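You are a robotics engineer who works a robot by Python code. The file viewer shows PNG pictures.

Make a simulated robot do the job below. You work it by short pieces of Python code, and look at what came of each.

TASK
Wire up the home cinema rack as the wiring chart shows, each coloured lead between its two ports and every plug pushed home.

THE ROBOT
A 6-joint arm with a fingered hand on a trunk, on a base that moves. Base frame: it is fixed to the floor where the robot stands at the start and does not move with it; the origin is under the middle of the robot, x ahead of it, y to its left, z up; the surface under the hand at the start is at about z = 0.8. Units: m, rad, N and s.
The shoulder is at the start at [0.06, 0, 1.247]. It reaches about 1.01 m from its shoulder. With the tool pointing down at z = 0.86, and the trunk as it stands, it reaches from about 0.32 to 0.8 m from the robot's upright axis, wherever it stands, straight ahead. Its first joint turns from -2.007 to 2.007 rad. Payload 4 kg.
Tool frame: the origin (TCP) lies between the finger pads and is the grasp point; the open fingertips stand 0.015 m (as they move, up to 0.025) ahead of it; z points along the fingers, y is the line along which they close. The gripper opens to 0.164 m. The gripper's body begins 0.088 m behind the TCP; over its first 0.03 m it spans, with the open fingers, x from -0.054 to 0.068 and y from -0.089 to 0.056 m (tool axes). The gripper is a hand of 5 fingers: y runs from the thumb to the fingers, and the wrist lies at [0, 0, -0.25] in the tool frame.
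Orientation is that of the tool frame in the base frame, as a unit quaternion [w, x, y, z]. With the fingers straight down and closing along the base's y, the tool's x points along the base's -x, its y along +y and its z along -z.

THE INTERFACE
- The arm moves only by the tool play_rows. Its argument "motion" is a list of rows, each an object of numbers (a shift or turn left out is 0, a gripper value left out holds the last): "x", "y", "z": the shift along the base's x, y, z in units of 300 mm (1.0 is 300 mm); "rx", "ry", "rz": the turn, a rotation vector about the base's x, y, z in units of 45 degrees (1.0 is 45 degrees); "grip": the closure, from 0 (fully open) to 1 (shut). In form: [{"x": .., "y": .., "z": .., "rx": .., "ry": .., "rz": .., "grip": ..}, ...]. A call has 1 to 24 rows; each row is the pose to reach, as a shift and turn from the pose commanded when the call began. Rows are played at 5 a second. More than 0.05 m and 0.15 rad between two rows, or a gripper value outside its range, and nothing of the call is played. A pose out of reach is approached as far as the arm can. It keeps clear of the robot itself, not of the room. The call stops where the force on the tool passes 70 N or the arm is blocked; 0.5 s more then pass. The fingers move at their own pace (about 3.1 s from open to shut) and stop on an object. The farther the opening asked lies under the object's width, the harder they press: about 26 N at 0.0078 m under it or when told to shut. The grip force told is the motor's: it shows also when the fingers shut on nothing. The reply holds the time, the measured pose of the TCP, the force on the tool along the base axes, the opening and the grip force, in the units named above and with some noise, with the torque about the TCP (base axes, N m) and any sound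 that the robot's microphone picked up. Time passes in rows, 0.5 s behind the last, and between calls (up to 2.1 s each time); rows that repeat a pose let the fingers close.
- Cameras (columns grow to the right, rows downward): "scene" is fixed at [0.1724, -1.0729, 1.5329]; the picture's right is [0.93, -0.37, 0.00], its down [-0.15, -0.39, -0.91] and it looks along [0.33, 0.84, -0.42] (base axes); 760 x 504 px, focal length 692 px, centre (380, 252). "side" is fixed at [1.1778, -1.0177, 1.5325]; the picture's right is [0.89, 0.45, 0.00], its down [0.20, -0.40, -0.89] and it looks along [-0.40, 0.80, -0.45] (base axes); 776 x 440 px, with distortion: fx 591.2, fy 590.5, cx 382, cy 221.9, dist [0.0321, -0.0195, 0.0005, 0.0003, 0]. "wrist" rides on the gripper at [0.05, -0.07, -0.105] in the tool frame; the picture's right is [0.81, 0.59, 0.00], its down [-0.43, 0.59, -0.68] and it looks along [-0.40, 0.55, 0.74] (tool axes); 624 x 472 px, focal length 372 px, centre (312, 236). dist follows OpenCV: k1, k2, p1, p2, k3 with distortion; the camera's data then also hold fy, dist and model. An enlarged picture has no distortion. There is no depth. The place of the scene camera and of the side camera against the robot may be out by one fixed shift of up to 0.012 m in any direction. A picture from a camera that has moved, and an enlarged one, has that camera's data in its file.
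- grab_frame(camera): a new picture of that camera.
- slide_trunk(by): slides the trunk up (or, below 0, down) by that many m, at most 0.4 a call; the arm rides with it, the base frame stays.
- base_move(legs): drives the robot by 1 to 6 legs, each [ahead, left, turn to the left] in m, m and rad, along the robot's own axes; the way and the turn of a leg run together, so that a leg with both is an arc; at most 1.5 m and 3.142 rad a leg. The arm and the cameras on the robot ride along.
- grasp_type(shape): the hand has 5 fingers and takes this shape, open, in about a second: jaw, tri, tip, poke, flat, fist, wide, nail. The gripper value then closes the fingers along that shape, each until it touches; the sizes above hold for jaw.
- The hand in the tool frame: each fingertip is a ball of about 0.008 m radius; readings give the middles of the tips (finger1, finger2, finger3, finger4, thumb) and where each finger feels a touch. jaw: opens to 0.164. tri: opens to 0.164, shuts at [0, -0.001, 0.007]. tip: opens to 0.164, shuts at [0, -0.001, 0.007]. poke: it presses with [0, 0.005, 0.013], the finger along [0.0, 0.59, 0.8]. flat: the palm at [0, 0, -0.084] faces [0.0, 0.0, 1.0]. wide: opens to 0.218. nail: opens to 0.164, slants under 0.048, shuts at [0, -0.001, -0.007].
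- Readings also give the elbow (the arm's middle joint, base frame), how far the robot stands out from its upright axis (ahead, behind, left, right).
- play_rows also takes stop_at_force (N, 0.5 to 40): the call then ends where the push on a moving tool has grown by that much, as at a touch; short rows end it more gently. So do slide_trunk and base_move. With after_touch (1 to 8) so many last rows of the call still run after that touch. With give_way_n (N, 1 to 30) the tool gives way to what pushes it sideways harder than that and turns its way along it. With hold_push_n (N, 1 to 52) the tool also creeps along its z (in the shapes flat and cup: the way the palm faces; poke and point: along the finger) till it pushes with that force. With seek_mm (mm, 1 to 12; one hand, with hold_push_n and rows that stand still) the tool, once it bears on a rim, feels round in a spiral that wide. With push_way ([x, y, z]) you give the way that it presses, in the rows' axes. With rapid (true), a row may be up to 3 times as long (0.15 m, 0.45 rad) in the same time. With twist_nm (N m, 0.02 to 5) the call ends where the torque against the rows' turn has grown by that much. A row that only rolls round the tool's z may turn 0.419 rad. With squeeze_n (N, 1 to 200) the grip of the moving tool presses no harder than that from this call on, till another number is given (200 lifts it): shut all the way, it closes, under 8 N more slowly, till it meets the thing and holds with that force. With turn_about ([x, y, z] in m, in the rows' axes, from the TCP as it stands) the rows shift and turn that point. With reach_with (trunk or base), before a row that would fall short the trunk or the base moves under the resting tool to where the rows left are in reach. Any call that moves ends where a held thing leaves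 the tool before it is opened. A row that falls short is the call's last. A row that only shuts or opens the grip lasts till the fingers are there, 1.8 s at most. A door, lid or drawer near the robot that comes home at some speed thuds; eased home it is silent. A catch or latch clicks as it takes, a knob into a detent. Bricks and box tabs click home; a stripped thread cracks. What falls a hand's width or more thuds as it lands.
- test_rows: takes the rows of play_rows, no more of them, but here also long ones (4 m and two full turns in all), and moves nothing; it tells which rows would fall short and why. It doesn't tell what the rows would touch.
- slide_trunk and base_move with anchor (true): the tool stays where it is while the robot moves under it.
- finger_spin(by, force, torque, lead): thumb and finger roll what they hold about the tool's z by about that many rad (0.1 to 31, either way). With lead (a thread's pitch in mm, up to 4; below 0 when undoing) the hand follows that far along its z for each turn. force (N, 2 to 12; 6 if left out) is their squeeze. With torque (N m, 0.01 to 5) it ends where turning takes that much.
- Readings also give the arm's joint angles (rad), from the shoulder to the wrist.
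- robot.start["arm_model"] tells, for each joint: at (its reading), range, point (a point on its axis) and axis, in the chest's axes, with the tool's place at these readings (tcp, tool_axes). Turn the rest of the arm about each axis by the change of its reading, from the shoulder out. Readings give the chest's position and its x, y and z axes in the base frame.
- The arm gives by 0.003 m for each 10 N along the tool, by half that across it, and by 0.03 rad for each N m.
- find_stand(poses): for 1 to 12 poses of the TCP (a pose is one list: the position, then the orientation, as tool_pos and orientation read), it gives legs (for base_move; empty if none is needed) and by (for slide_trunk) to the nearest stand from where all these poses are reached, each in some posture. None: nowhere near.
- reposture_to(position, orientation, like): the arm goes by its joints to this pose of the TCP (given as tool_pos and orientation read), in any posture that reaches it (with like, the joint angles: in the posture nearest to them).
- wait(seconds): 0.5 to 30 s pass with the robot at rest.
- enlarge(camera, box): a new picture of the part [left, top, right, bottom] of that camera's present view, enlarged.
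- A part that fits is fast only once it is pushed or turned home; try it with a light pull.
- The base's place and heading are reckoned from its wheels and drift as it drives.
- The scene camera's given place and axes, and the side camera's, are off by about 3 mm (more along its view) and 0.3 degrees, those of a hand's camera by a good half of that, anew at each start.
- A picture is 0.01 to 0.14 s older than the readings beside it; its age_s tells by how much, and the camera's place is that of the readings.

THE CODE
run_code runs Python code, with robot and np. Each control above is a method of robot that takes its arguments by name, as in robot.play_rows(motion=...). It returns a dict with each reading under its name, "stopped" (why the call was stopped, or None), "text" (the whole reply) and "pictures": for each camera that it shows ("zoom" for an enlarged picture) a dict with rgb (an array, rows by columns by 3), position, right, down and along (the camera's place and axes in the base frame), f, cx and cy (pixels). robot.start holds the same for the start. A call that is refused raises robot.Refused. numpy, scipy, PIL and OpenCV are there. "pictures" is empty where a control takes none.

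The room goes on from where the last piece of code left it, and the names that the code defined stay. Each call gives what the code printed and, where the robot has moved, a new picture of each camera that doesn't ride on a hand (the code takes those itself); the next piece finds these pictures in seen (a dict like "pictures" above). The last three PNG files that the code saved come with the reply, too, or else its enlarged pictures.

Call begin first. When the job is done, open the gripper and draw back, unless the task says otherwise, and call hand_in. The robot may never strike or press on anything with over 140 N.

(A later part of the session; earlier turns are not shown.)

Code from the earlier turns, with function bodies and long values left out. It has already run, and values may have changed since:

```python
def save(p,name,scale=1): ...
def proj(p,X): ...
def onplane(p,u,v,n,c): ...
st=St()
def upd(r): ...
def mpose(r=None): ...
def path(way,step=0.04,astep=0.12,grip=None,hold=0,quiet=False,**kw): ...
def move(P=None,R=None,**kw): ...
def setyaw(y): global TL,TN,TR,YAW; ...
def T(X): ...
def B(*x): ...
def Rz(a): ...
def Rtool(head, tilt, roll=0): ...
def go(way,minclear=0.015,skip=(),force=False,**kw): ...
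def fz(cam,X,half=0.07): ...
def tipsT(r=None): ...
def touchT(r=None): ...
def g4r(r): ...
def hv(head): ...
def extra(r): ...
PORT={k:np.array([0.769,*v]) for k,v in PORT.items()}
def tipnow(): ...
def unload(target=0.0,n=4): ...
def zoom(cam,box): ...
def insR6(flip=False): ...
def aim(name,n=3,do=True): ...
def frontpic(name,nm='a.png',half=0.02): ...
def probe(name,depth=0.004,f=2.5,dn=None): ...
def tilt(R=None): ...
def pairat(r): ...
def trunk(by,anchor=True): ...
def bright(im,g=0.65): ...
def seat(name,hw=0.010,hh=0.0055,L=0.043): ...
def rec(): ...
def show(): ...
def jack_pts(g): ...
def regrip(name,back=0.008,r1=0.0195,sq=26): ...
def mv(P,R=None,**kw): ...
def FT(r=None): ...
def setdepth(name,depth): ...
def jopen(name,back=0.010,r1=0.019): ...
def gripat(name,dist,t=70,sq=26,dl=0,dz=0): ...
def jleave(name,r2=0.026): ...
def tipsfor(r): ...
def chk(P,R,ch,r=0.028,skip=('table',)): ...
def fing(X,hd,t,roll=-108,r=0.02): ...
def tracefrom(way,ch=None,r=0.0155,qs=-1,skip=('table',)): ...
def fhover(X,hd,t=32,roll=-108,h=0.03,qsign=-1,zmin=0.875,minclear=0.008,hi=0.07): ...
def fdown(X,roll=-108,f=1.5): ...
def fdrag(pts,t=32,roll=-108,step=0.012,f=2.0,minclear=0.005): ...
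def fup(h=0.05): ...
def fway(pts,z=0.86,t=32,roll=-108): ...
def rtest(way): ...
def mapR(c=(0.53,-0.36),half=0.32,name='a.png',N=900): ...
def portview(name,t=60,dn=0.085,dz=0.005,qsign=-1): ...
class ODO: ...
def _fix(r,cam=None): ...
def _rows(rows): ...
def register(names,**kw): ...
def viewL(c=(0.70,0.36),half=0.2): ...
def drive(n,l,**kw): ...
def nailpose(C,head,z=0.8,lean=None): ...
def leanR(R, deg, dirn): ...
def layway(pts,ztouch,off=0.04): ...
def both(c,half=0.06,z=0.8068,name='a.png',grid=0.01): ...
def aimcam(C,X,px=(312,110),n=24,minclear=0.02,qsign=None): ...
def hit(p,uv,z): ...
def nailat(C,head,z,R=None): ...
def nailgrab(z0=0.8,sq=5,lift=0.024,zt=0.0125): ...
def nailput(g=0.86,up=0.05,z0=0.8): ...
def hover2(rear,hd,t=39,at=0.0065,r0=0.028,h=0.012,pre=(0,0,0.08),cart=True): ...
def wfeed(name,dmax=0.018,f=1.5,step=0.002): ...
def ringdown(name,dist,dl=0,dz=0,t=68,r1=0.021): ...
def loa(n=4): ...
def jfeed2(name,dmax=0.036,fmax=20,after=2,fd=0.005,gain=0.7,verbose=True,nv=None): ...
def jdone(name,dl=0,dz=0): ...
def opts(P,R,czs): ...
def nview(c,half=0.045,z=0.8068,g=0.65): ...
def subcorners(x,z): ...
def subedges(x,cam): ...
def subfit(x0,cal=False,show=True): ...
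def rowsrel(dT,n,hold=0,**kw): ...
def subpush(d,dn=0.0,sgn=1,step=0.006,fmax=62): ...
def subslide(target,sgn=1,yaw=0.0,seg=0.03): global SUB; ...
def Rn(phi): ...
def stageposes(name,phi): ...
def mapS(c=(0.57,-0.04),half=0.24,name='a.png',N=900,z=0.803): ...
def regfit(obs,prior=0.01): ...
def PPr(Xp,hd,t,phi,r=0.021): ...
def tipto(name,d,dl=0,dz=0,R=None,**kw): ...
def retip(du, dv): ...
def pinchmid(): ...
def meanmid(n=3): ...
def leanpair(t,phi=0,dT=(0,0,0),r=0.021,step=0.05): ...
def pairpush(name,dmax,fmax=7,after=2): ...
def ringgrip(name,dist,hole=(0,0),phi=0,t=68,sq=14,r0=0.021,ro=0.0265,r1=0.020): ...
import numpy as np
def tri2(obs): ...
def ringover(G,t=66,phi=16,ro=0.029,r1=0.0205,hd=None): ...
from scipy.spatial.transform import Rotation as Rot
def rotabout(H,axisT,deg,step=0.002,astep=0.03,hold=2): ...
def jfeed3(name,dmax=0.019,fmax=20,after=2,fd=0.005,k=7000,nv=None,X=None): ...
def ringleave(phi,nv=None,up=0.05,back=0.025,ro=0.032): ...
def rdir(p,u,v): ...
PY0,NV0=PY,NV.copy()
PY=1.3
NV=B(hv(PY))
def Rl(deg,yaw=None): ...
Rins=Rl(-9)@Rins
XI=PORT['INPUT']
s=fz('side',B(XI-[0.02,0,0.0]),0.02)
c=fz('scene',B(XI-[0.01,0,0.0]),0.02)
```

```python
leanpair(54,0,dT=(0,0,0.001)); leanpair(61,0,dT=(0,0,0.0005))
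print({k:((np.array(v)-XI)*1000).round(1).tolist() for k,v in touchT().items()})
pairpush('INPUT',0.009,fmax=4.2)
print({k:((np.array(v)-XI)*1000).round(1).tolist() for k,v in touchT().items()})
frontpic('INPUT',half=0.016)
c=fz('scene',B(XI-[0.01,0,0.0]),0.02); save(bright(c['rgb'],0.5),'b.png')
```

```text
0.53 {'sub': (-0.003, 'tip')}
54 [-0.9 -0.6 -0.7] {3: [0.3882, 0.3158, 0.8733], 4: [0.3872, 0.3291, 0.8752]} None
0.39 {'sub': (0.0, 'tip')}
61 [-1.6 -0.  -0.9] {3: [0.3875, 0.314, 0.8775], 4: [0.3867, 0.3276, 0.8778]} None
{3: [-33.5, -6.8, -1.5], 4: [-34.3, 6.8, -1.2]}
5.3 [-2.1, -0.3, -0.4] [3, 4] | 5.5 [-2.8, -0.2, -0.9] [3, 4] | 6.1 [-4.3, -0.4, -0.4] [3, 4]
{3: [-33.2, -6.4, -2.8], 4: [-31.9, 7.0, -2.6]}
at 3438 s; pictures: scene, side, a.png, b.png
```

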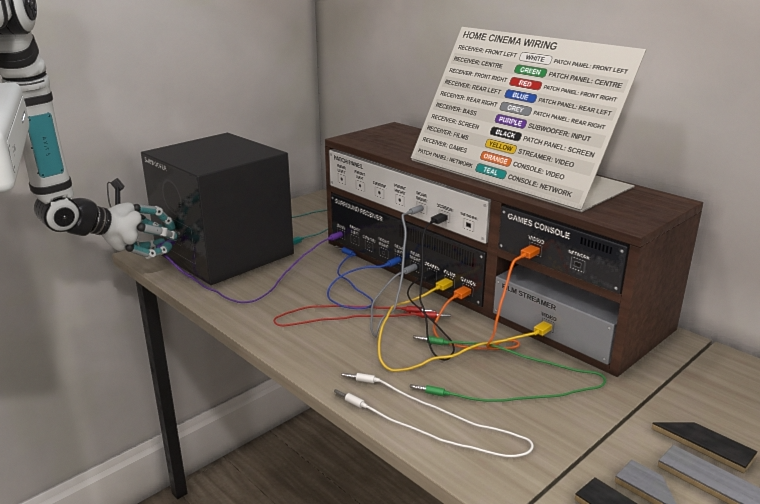

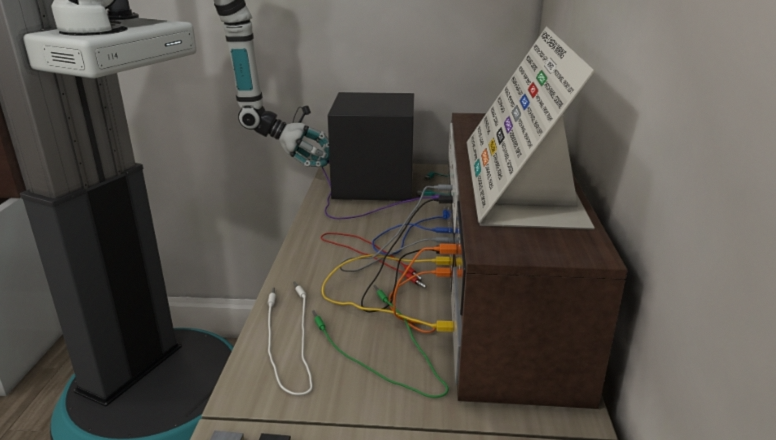

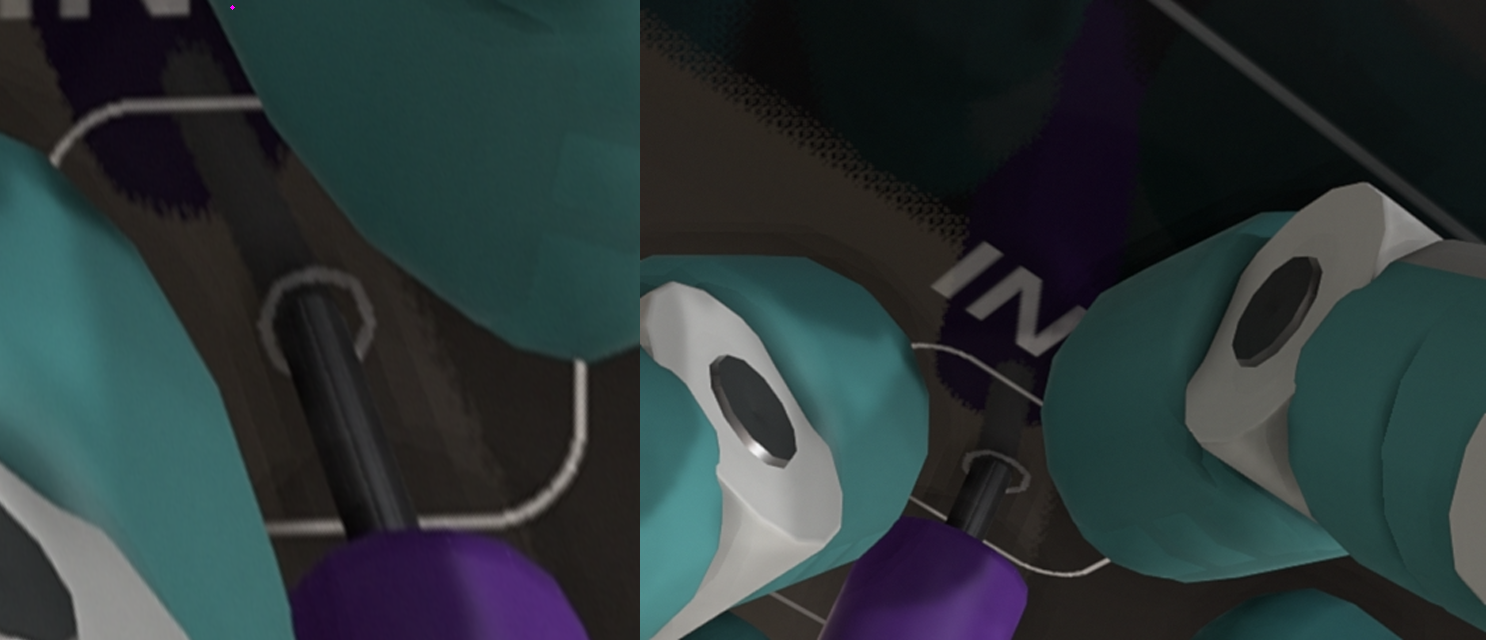

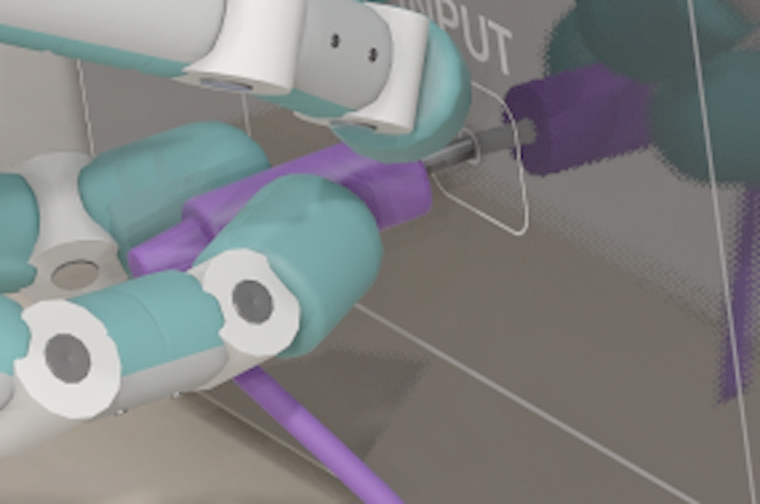

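```python
print(unload(-1.0).round(1))
mv(st.P+B(0,0,-0.002),step=0.001,hold=2); print(FT().round(1),{k:((np.array(v)-XI)*1000).round(1).tolist() for k,v in touchT().items()})
def openpairat(r0=0.021,ro=0.029):
    C0=st.P+st.R@pairat(r0)
    for rr in (0.0235,0.026,ro):
        r=path([(C0-st.R@pairat(rr),st.R)],grip=g4r(rr),hold=1,quiet=True,step=0.003); print(r['stopped'],FT().round(1),list(touchT()),((tipsT()[0]-XI)*1000).round(1))
print(((tipsT()-XI)*1000).round(1))
```

```text
[-0.9 -0.2 -0.4]
[ 0.1 -0.4  0.6] {3: [-33.0, -7.2, -2.5], 4: [-33.5, 6.8, -3.0]}
[[-14.1  -0.3  30.7]
 [-22.7 -20.6  17.8]
 [-34.4 -12.4  -1.4]
 [-33.9  12.9  -2.3]
 [-21.2  20.4  17.4]]
at 3442 s; pictures: scene, side
```

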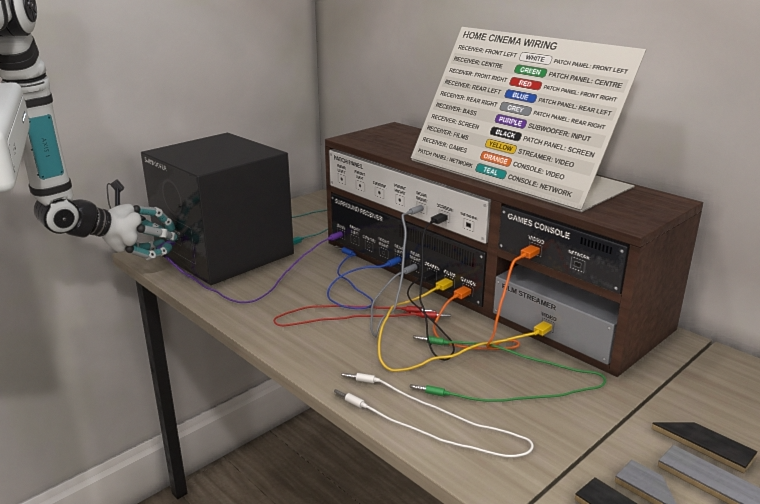

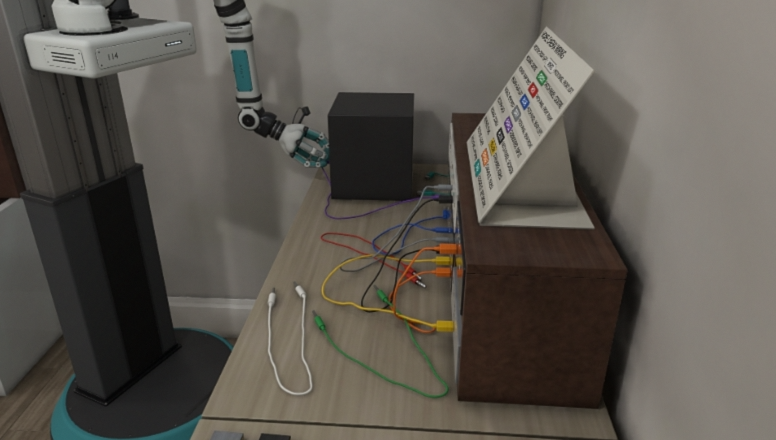

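```python
leanpair(72,0,dT=(0,0,-0.001)); print(((tipsT()-XI)*1000).round(1))
r=move(st.P+NV*0.001,hold=2,quiet=True); print(FT().round(1)); print(unload(-1.0).round(1))
openpairat()
w=zoom('wrist',[170,130,400,304]); save(bright(w['rgb'],0.6),'a.png')
c=fz('scene',B(XI-[0.02,0,0.005]),0.03); save(bright(c['rgb'],0.5),'b.png')
s=fz('side',B(XI-[0.03,0,0.0]),0.02); save(bright(s['rgb'],0.6),'c.png')
for p in (w,c,s): print(proj(p,B(XI)),proj(p,B(XI+[-0.040,-0.0009,-0.007])),proj(p,B(XI+[-0.040,-0.0009,0])))
```

```text
0.18 {'sub': (0.004, 'tip')}
72 [-0.1 -0.2 -0.1] {3: [0.3877, 0.3143, 0.8739], 4: [0.3881, 0.3277, 0.8737]} None
[[-20.2  -0.9  32.7]
 [-26.1 -21.1  18.3]
 [-31.6 -12.8  -4.9]
 [-32.4  10.8  -3.6]
 [-24.7  19.9  18.4]]
[-2.  -0.1 -0.2]
[-0.8 -0.5 -0.3]
None [ 2.5  0.2 -0.3] [3, 4] [-18.9   0.4  33.9]
None [ 0.3 -0.3  1.2] [3, 4] [-19.2   0.8  40.3]
None [-0.   1.   0.5] [] [-16.5   0.3  45. ]
[363.2595 137.8752] [288.8966 359.9669] [312.3188 345.3478]
[506.4843  88.3995] [261.1681 214.2899] [254.5392 169.607 ]
[582.5857 245.1086] [382.9581 274.0093] [381.3876 240.8011]
at 3450 s; pictures: scene, side, a.png, b.png, c.png
```

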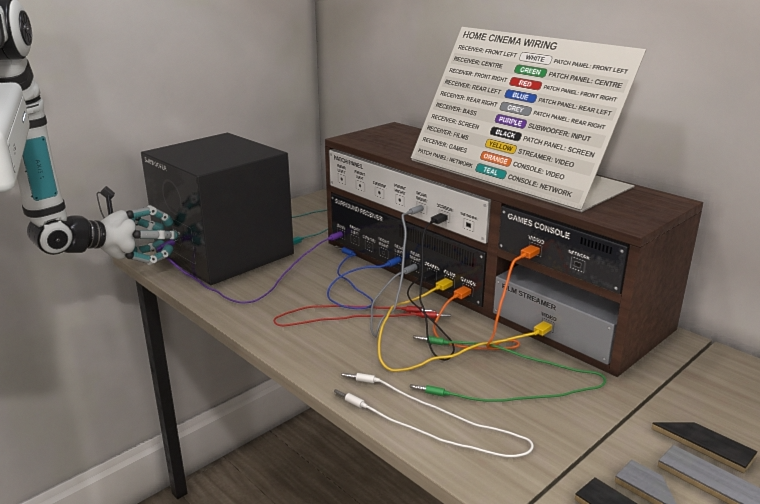

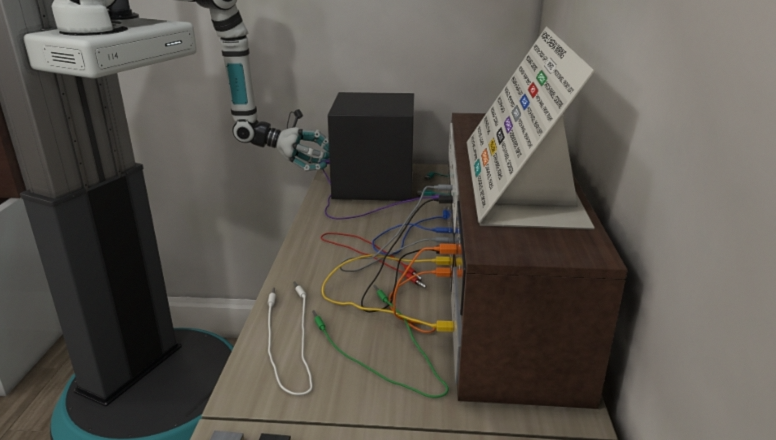

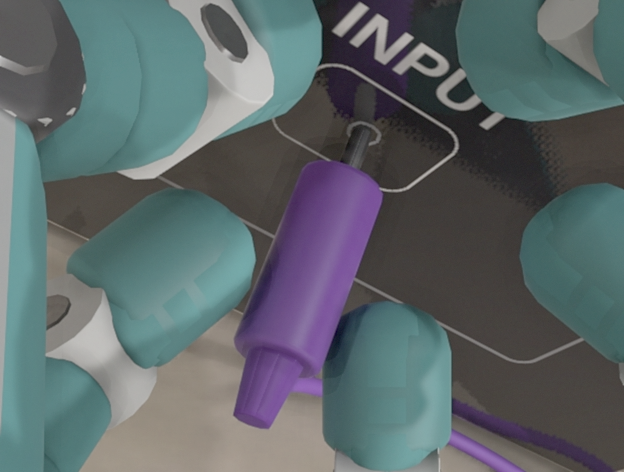

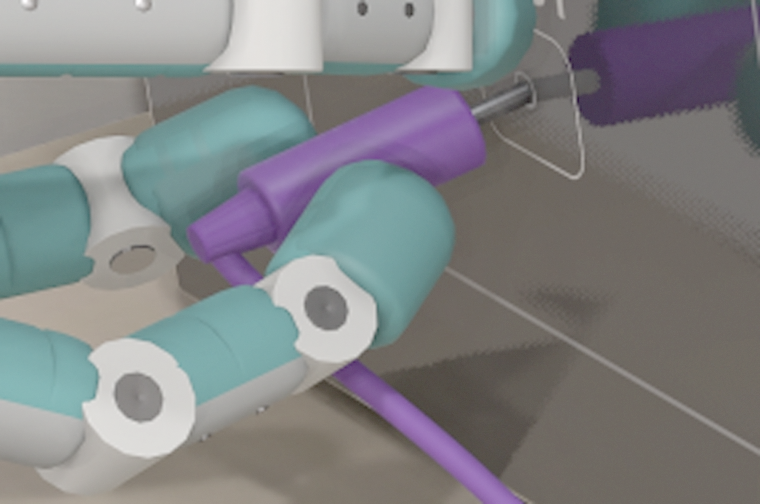

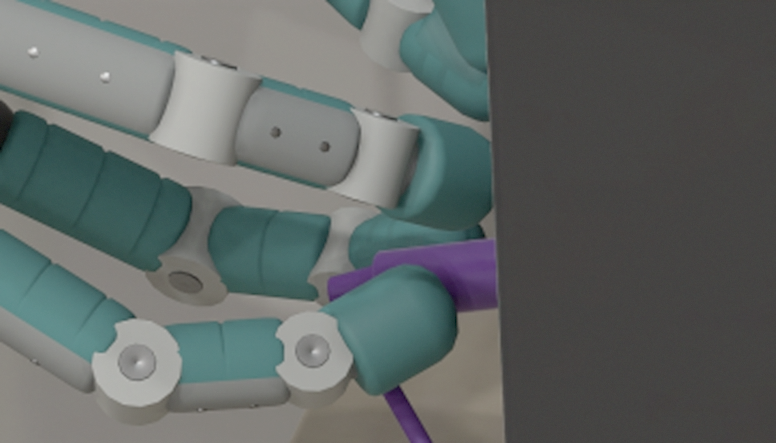

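```python
Xr=T(tri2([(w,276,354),(s,375,288)])); print((Xr-XI)*1000)
for d in (0.039,0.041,0.043): print(d,(T(onplane(w,276,354,TN,XI[0]-d))-XI)*1000)
print((T(tri2([(w,276,354),(c,268-18,203+0)]))-XI)*1000)
print(((tipsT()-XI)*1000).round(1))
```

```text
[-40.3774   0.0562  -9.6066]
0.039 [-39.       0.5994  -8.9109]
0.041 [-41.       2.0418  -5.2944]
0.043 [-43.       3.4842  -1.6778]
[-40.3338   1.6746  -6.0095]
[[-16.5   0.3  45. ]
 [-22.9 -26.6  26. ]
 [-33.5 -16.7  -5. ]
 [-32.8  18.2  -5.4]
 [-23.9  27.5  26. ]]
at 3450 s; pictures: none, as the robot has not moved
```

```python
def ringclose(X,G,R,dn=np.array([0,0,-1.]),first=0.011,rs=(0.027,0.024,0.0215),sq=(6,12)):
    P=B(G)-R@np.array([0,0,0.006])
    mv(st.P+dn*first,step=0.002,hold=1); print(FT().round(1),list(touchT()))
    Pb=st.P.copy(); Rb=st.R.copy()
    for k,rr in enumerate(rs):
        mv(Pb+(P-Pb)*(k+1)/len(rs),R,step=0.003,astep=0.04,hold=0); upd(robot.play_rows(motion=[{'grip':g4r(rr)}]*2)); print(FT().round(1),list(touchT()),((tipsT()[2:4]-X)*1000).round(1).tolist())
    print('off',(T(P-mpose()[0])*1000).round(1))
    for q in sq:
        r=upd(robot.play_rows(motion=[{'grip':1.0}]*4,squeeze_n=q)); print(r['opening'],r['grip_force'],FT().round(1),{k:((np.array(v)-X)*1000).round(1).tolist() for k,v in touchT().items()})
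    st.f0=np.array(st.r['fingertips'])
ringclose(XI,XI+[-0.030,0.0008,-0.0053],st.R.copy())
w=zoom('wrist',[170,130,400,304]); save(bright(w['rgb'],0.6),'a.png')
c=fz('scene',B(XI-[0.02,0,0.005]),0.03); save(bright(c['rgb'],0.5),'b.png')
```

```text
[ 0.7 -0.2 -0.2] []
[ 0.  0. -0.] [] [[-34.0, -16.9, -18.8], [-34.1, 14.9, -18.9]]
[-0.1  0.   0.1] [] [[-34.3, -12.7, -18.8], [-33.2, 15.3, -19.4]]
[-0.  -0.1 -0.2] [] [[-36.0, -11.4, -21.7], [-36.0, 13.9, -22.2]]
off [ 1.4 -0.5 -0.5]
0.008 6.3 [-0.6 -0.2  0.3] {1: [-26.2, 1.1, 2.9], 2: [-28.7, -6.0, -2.3], 3: [-34.2, -2.9, -10.8], 4: [-33.5, 4.9, -10.4], 5: [-30.1, 7.1, -2.5]}
0.0082 11.5 [-0.7 -0.5  1.2] {1: [-26.4, 0.6, 2.6], 2: [-29.0, -5.8, -2.3], 3: [-33.8, -2.9, -10.1], 4: [-34.2, 4.8, -9.3], 5: [-30.4, 7.2, -2.7]}
at 3459 s; pictures: scene, side, a.png, b.png
```

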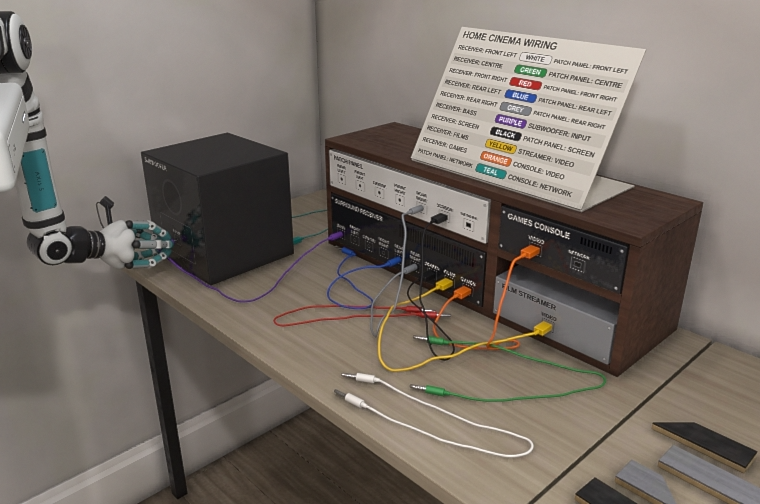

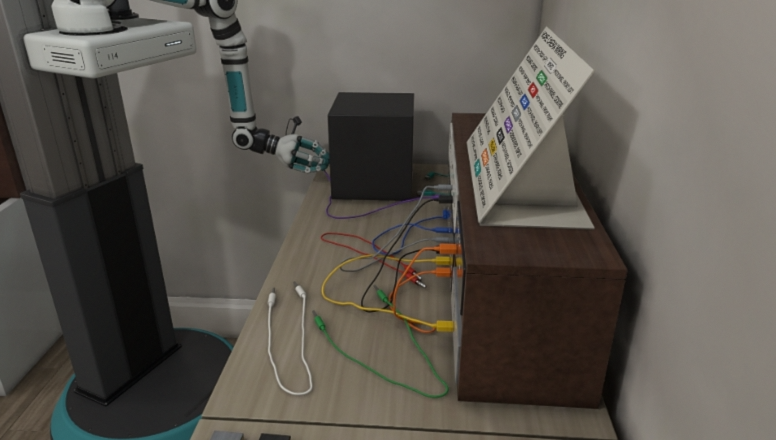

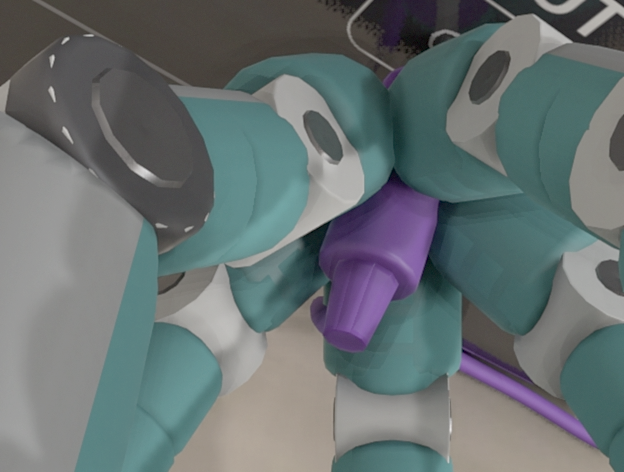

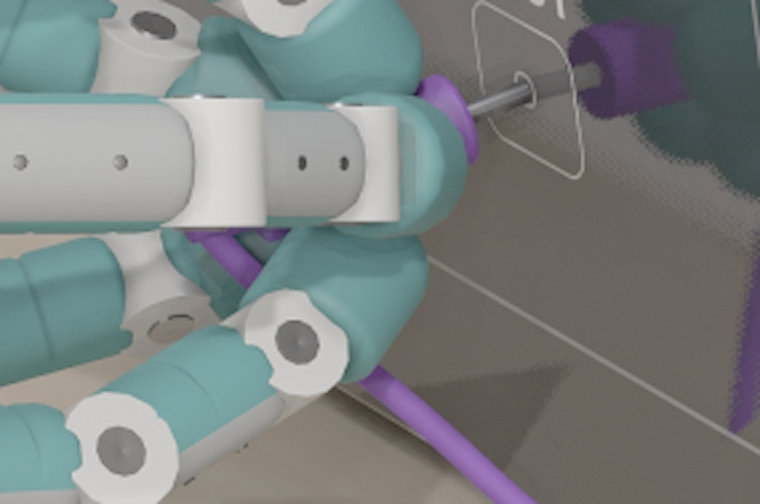

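```python
H=XI+[0.002,0.0001,-0.0003]
for k in range(2):
    r=rotabout(H,hv(PY+90),3.5); print(FT().round(1),T(r['moment']).round(2),list(touchT()))
r=upd(robot.play_rows(motion=[{'grip':1.0}]*3,squeeze_n=20)); print(r['opening'],r['grip_force'],FT().round(1),{k:((np.array(v)-XI)*1000).round(1).tolist() for k,v in touchT().items()})
st.f0=np.array(st.r['fingertips']); setdepth('INPUT',0.004)
ok=jfeed3('INPUT',dmax=0.019,fmax=18)
c=fz('scene',B(XI-[0.02,0,0.005]),0.03); save(bright(c['rgb'],0.5),'b.png')
```

```text
[-0.7 -0.6  1.7] [ 0.02 -0.07 -0.01] [1, 2, 3, 4, 5]
[-1.7 -0.7  2.1] [ 0.   -0.08  0.01] [1, 2, 3, 4, 5]
0.0082 19.8 [-1.3 -1.4  2.5] {1: [-24.7, -0.3, 5.8], 2: [-27.8, -7.2, 1.7], 3: [-33.4, -4.2, -5.3], 4: [-33.2, 5.2, -6.0], 5: [-29.5, 6.2, 1.8]}
[3.9, 0.6, -0.7] [-2.2, -1.4, 3.2] [-0.03, -0.03]
[4.4, 0.6, 0.2] [-1.8, -1.3, 2.0] [-0.01, 0.02]
[5.9, 1.1, 0.2] [-3.3, -0.3, 2.0] [-0.01, -0.06]
[6.3, 0.8, 0.4] [-3.3, -0.1, 1.2] [-0.0, -0.0]
[7.9, 1.1, 2.1] [-4.8, -1.1, 2.4] [0.02, -0.01]
[6.5, 1.5, 1.2] [-4.1, -0.4, 1.2] [-0.0, 0.01]
[8.1, -0.5, 2.1] [-4.6, -0.4, 1.0] [0.01, -0.04]
[8.6, -0.6, 2.1] [-4.4, -0.6, 0.3] [-0.02, 0.04]
[8.9, 1.1, 2.1] [-7.4, -1.6, 0.5] [-0.05, 0.03]
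[9.2, 0.8, 2.1] [-8.5, -1.1, 1.0] [-0.03, 0.05]
[9.4, 1.2, 1.1] [-11.5, 0.1, 0.8] [-0.02, 0.05]
[9.6, 1.2, 1.1] [-11.4, 0.1, 0.6] [-0.07, 0.02]
[11.5, -0.5, 0.9] [-13.4, 0.2, 0.6] [-0.06, 0.01]
[11.8, -0.5, 0.8] [-14.5, -0.4, 0.2] [-0.1, 0.06]
[12.0, -0.4, 0.8] [-16.0, -0.6, 1.2] [-0.03, 0.02]
[11.5, 0.8, 1.0] [-17.2, -0.1, 0.6] [-0.09, 0.0]
[12.1, 0.8, 1.0] [-18.6, -1.5, 1.5] [-0.07, 0.1] limit fdev 1.2
at 3475 s; pictures: scene, side, b.png
```

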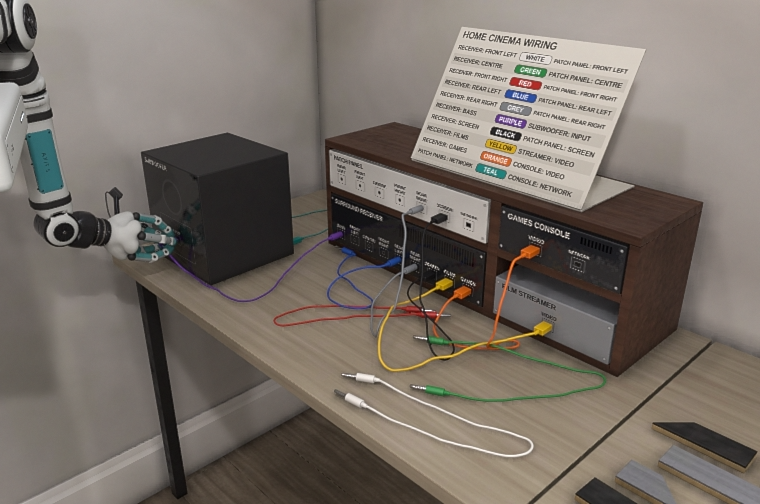

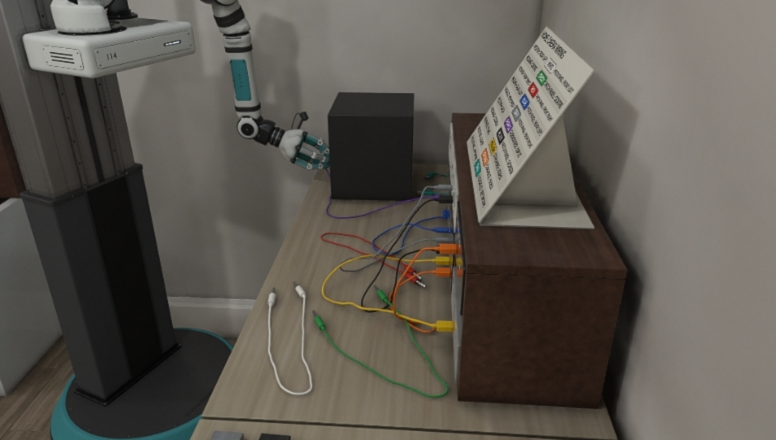

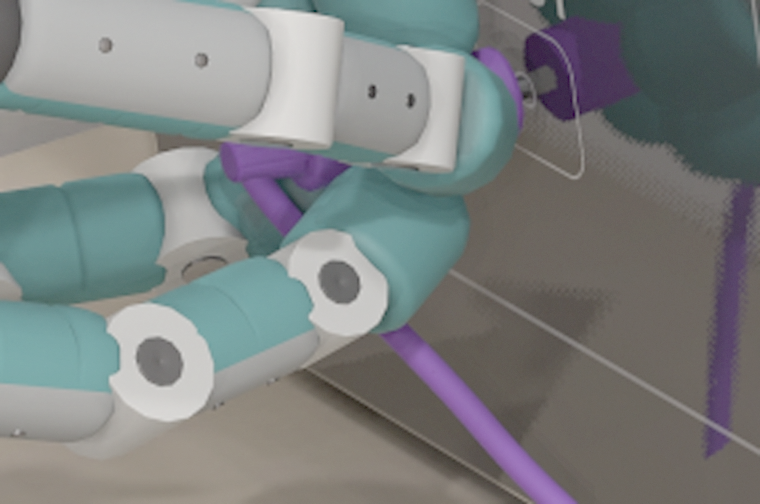

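```python
o=[];M=[]
for i in range(4):
    r=upd(robot.play_rows(motion=[{}]*2)); tt=touchT(); o.append([np.array(tt[k])-XI for k in range(1,6)]); F=T(r['mean force']); M.append(np.r_[F,T(r['moment'])+np.cross(T(np.array(r['tool_pos']))-XI,F)])
print((np.mean(o,0)*1000).round(1),np.mean(M,0).round(2),extra(r))
w=zoom('wrist',[170,100,400,274]); save(bright(w['rgb'],0.6),'a.png')
c=fz('scene',B(XI-[0.01,0,0.0]),0.015); save(bright(c['rgb'],0.5),'b.png')
```

```text
[[-16.8  -0.2   7.5]
 [-20.1  -6.2   2.4]
 [-25.7  -3.8  -4.9]
 [-25.4   4.8  -4.4]
 [-22.2   7.3   3.2]] [-18.56  -0.84   1.7    0.01  -0.08   0.04] []
at 3477 s; pictures: scene, side, a.png, b.png
```

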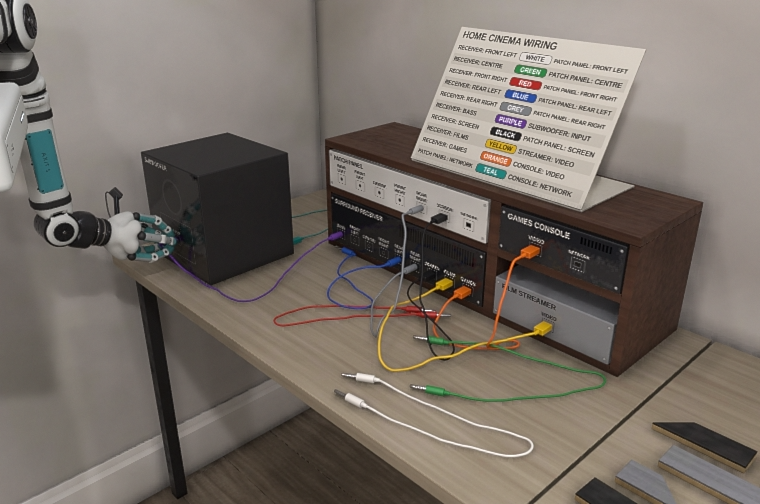

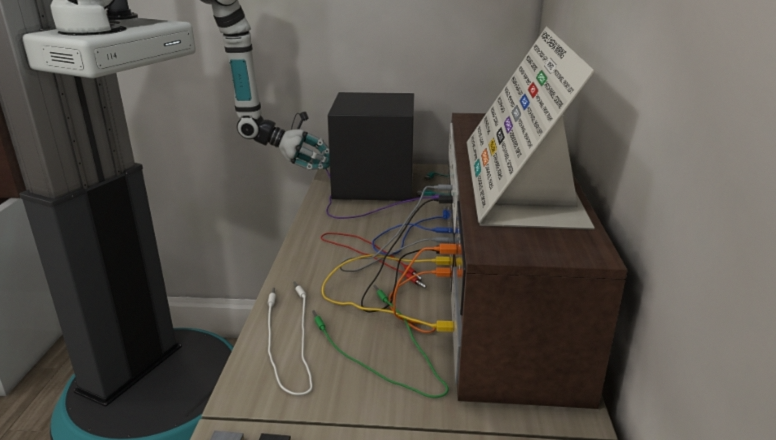

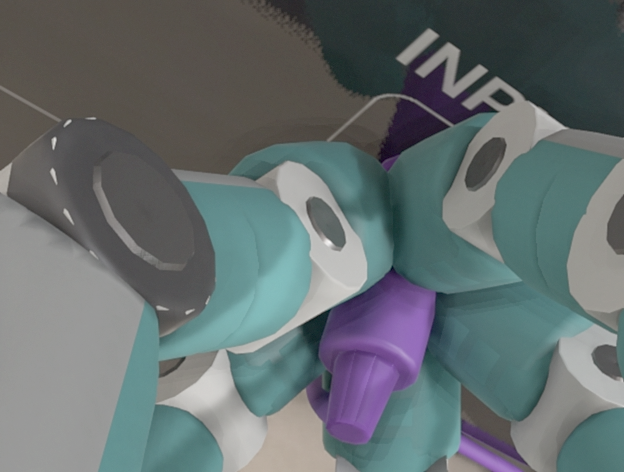

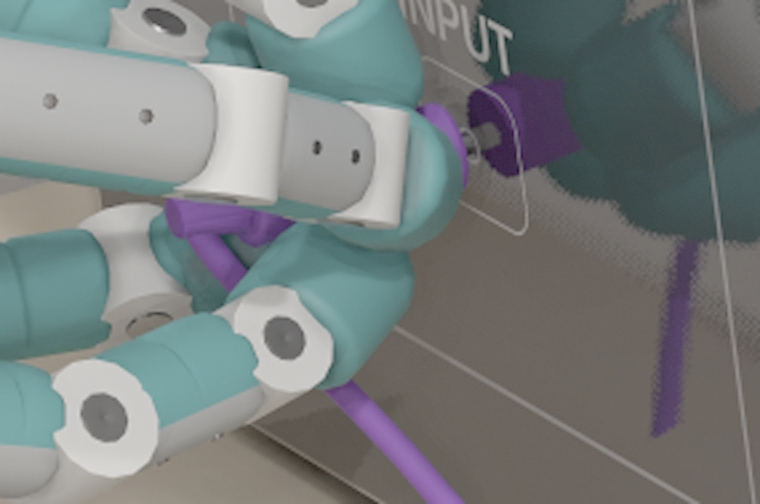

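```python
r=upd(robot.play_rows(motion=[{'grip':1.0}]*2,squeeze_n=27))
r=rotabout(XI+[0.004,0,0],hv(PY+90),-2); print(FT().round(1),extra(r))
r=rotabout(XI+[0.004,0,0],[0,0,1],2); print(FT().round(1),extra(r))
st.f0=np.array(st.r['fingertips'])
ok=jfeed3('INPUT',dmax=0.021,fmax=26)
c=fz('scene',B(XI-[0.01,0,0.0]),0.015); save(bright(c['rgb'],0.5),'b.png')
```

```text
[-12.2  -1.    0.7] ['heard: snap']
[-9.2 -0.8  0.8] []
  OFF [-0.0119 -0.0044 -0.0014] 0.009689887957387868
[15.6, -0.1, 2.0] [-11.4, -0.8, 0.9] [-0.07, -0.01]
[15.8, -0.0, 2.0] [-12.8, -1.6, 1.1] [-0.09, -0.04]
[15.9, -0.1, 2.0] [-14.4, -0.5, 1.4] [-0.06, -0.05]
[15.9, -0.0, 2.1] [-17.3, 0.4, -1.0] [-0.15, -0.05]
[16.1, 0.0, 2.0] [-19.6, -1.1, 0.6] [-0.11, -0.02]
[16.0, -0.1, 2.1] [-21.1, -0.4, 1.6] [-0.1, -0.02]
[17.0, 0.9, 1.0] [-23.1, -0.7, 1.9] [-0.11, -0.02]
[17.2, 0.9, 1.0] [-24.8, 0.8, -0.4] [-0.06, 0.0]
[17.2, 0.9, 1.1] [-25.9, -0.1, -0.7] [-0.16, -0.03]
[17.3, 0.9, 1.2] [-29.4, -0.3, 0.2] [-0.14, -0.04] limit fdev 1.4
at 3487 s; pictures: scene, side, b.png
```

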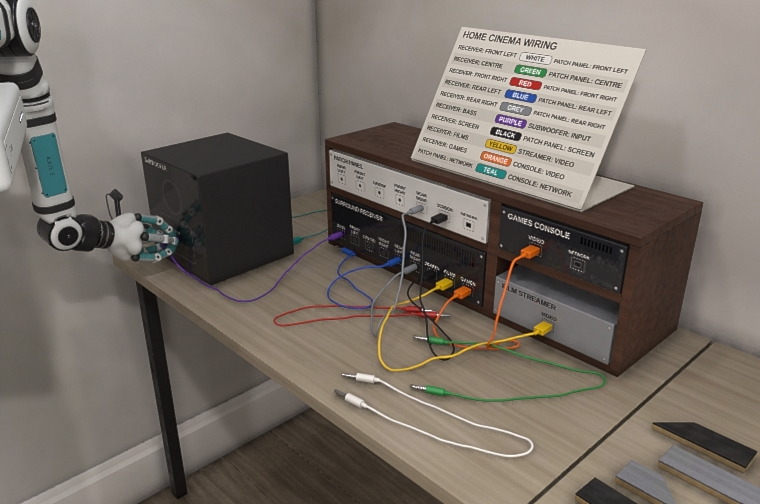

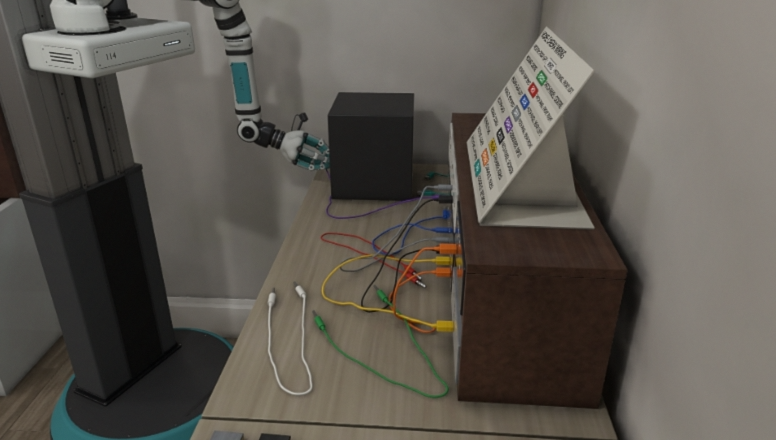

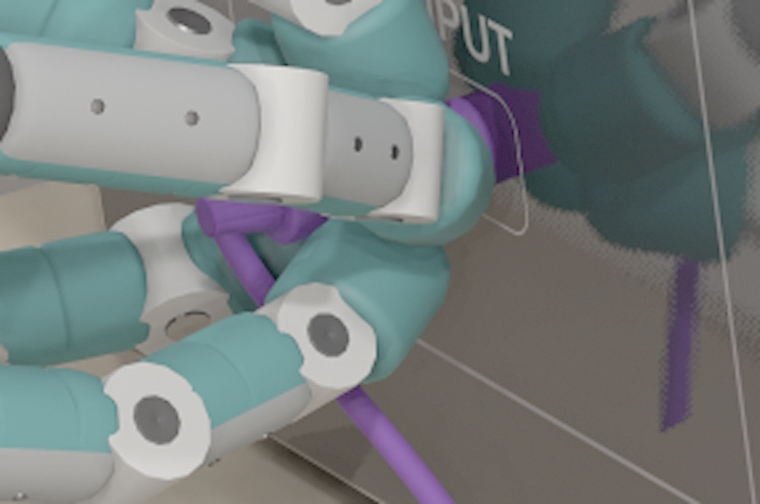

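```python
for i in range(10):
    F=np.array(upd(robot.play_rows(motion=[{}]*2))['mean force']); fn=F@NV
    if fn>-4: break
    move(st.P-NV*min(0.003,-fn*0.00025),hold=1,quiet=True)
ringleave(0)
c=fz('scene',B(XI-[0.015,0,0.0]),0.02); save(bright(c['rgb'],0.5),'b.png')
w=zoom('wrist',[130,130,430,357]); save(bright(w['rgb'],0.6),'a.png')
```

```text
unloaded [-1.7 -1.8 -2.8]
[-1.  -0.9 -0.8] []
[-0.  -0.1 -0. ] []
[0.  0.3 0.2] []
[ 0.1 -0.  -0.3] []
[ 0.4 -0.4 -0.4] []
[-0.5  0.3 -0.4] []
at 3503 s; pictures: scene, side, b.png, a.png
```

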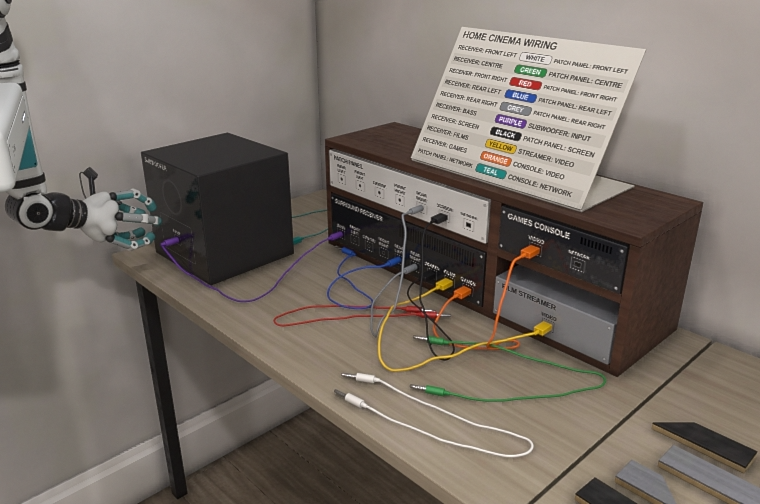

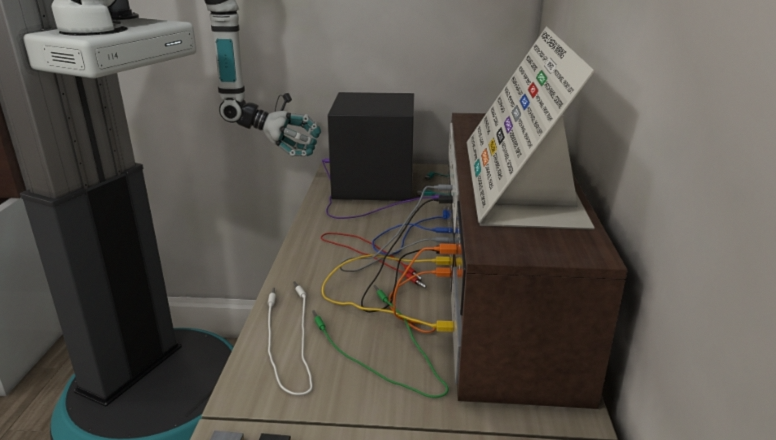

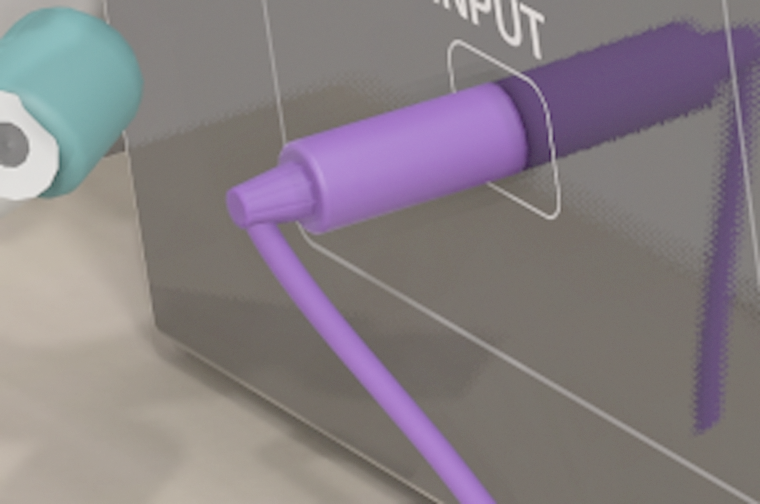

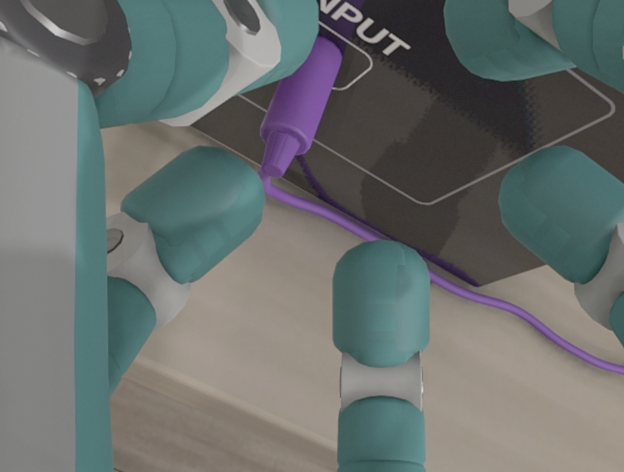

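```python
PY,NV=PY0,NV0.copy(); seat('INPUT',0.007,0.007)
go([(B(0.30,0.29,0.97),Rtool(10,52,-72)),(B(0.33,0.12,0.99),Rtool(40,42,-72)),(B(0.43,0.0,1.02),Rtool(10,42,-72))],step=0.03,astep=0.1,hold=1,minclear=0.02)
drive(0.0,0.0); trunk(-0.08); print(T(st.P),st.r['robot x, y, heading'])
obs=[]
for k in ('pFL','pFR','pNET','cNET'):
    obs.append((k,portview(k))); mv(st.P-NV*0.07+[0,0,0.04],step=0.03,hold=1)
regfit(obs,0.05)
```

```text
None [] [0.0009, -0.0006, -0.011]
None []
chest [0.00251, 0.00358, 1.3393] [-0.37, 0.637, 0.0, 2.334, -0.239, -0.572, 1.96]
[0.5726 0.0032 1.023 ] [0.001, -0.0006, -0.011]
pFL dl,dz [-4.82 -0.94] score 1.0 size [27.75 21.62]
pFR dl,dz [-2.88  0.94] score 0.86 size [27.93 21.58]
pNET dl,dz [-3.13 -0.88] score 1.0 size [28.12 21.71]
cNET dl,dz [-3.61 -4.13] score 1.0 size [28.5  22.29]
shift T [1.1 3.3 0. ] deg 0.4 res [-1.9 -1.5  1.4  2.   0.3  0.5  0.1 -1.   0.1] ODO [0.0004 0.0001 0.    ] 0.92
at 3533 s; pictures: scene, side, 4151_zoom.png, 4157_zoom.png, 4160_zoom.png
```

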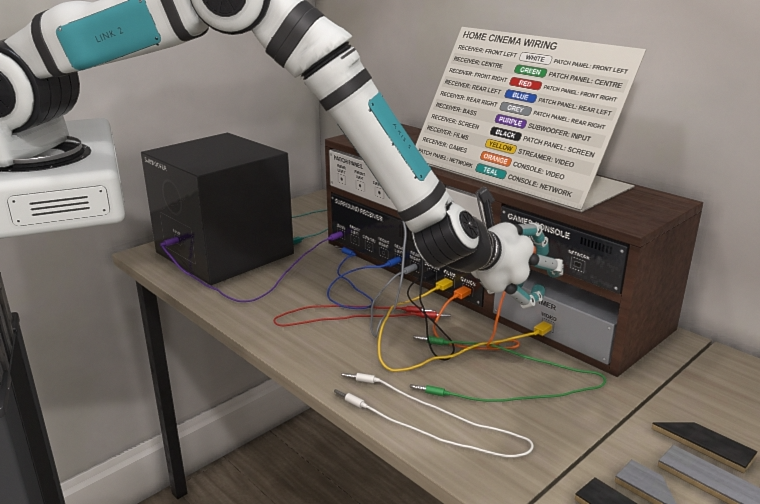

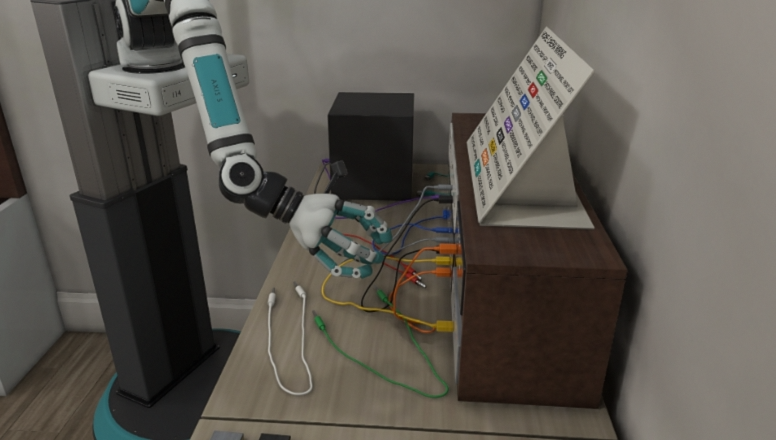

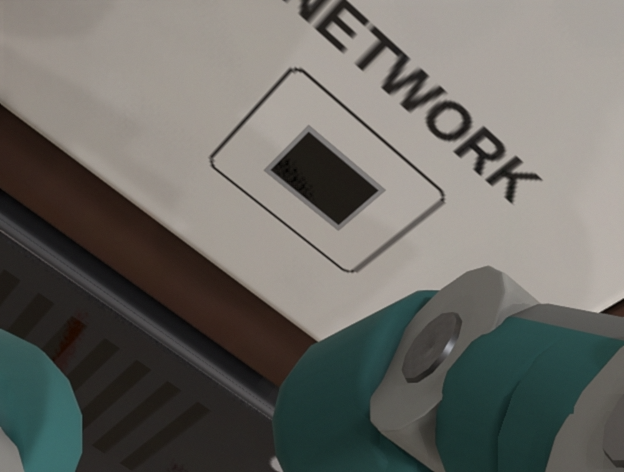

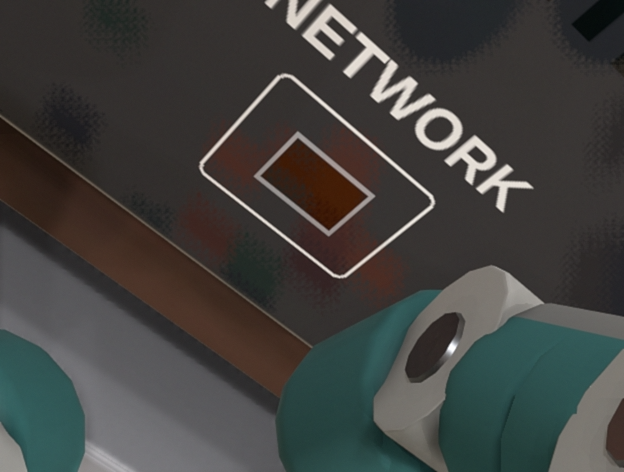

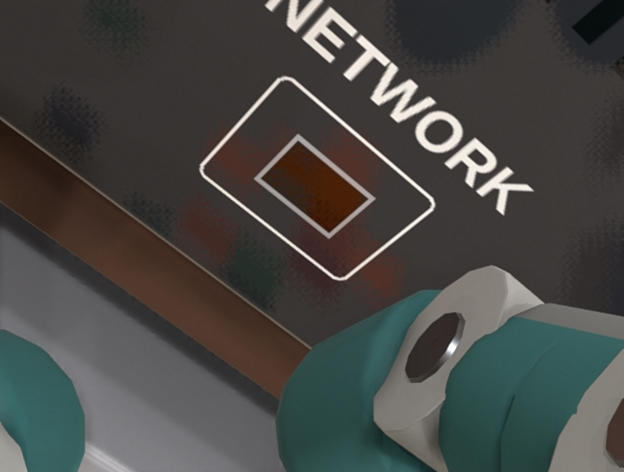

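```python
go([(B(0.52,-0.42,1.10),Rtool(-10,40,-72))],step=0.03,astep=0.1,hold=2)
mapS(c=(0.57,-0.04),half=0.24)
p=fz('scene',B(0.62,-0.08,0.84),0.17); save(bright(p['rgb'],0.7),'b.png')
p=fz('side',B(0.62,-0.08,0.84),0.14); save(bright(p['rgb'],0.7),'c.png')
```

```text
at 3535 s; pictures: scene, side, a.png, b.png, c.png
```

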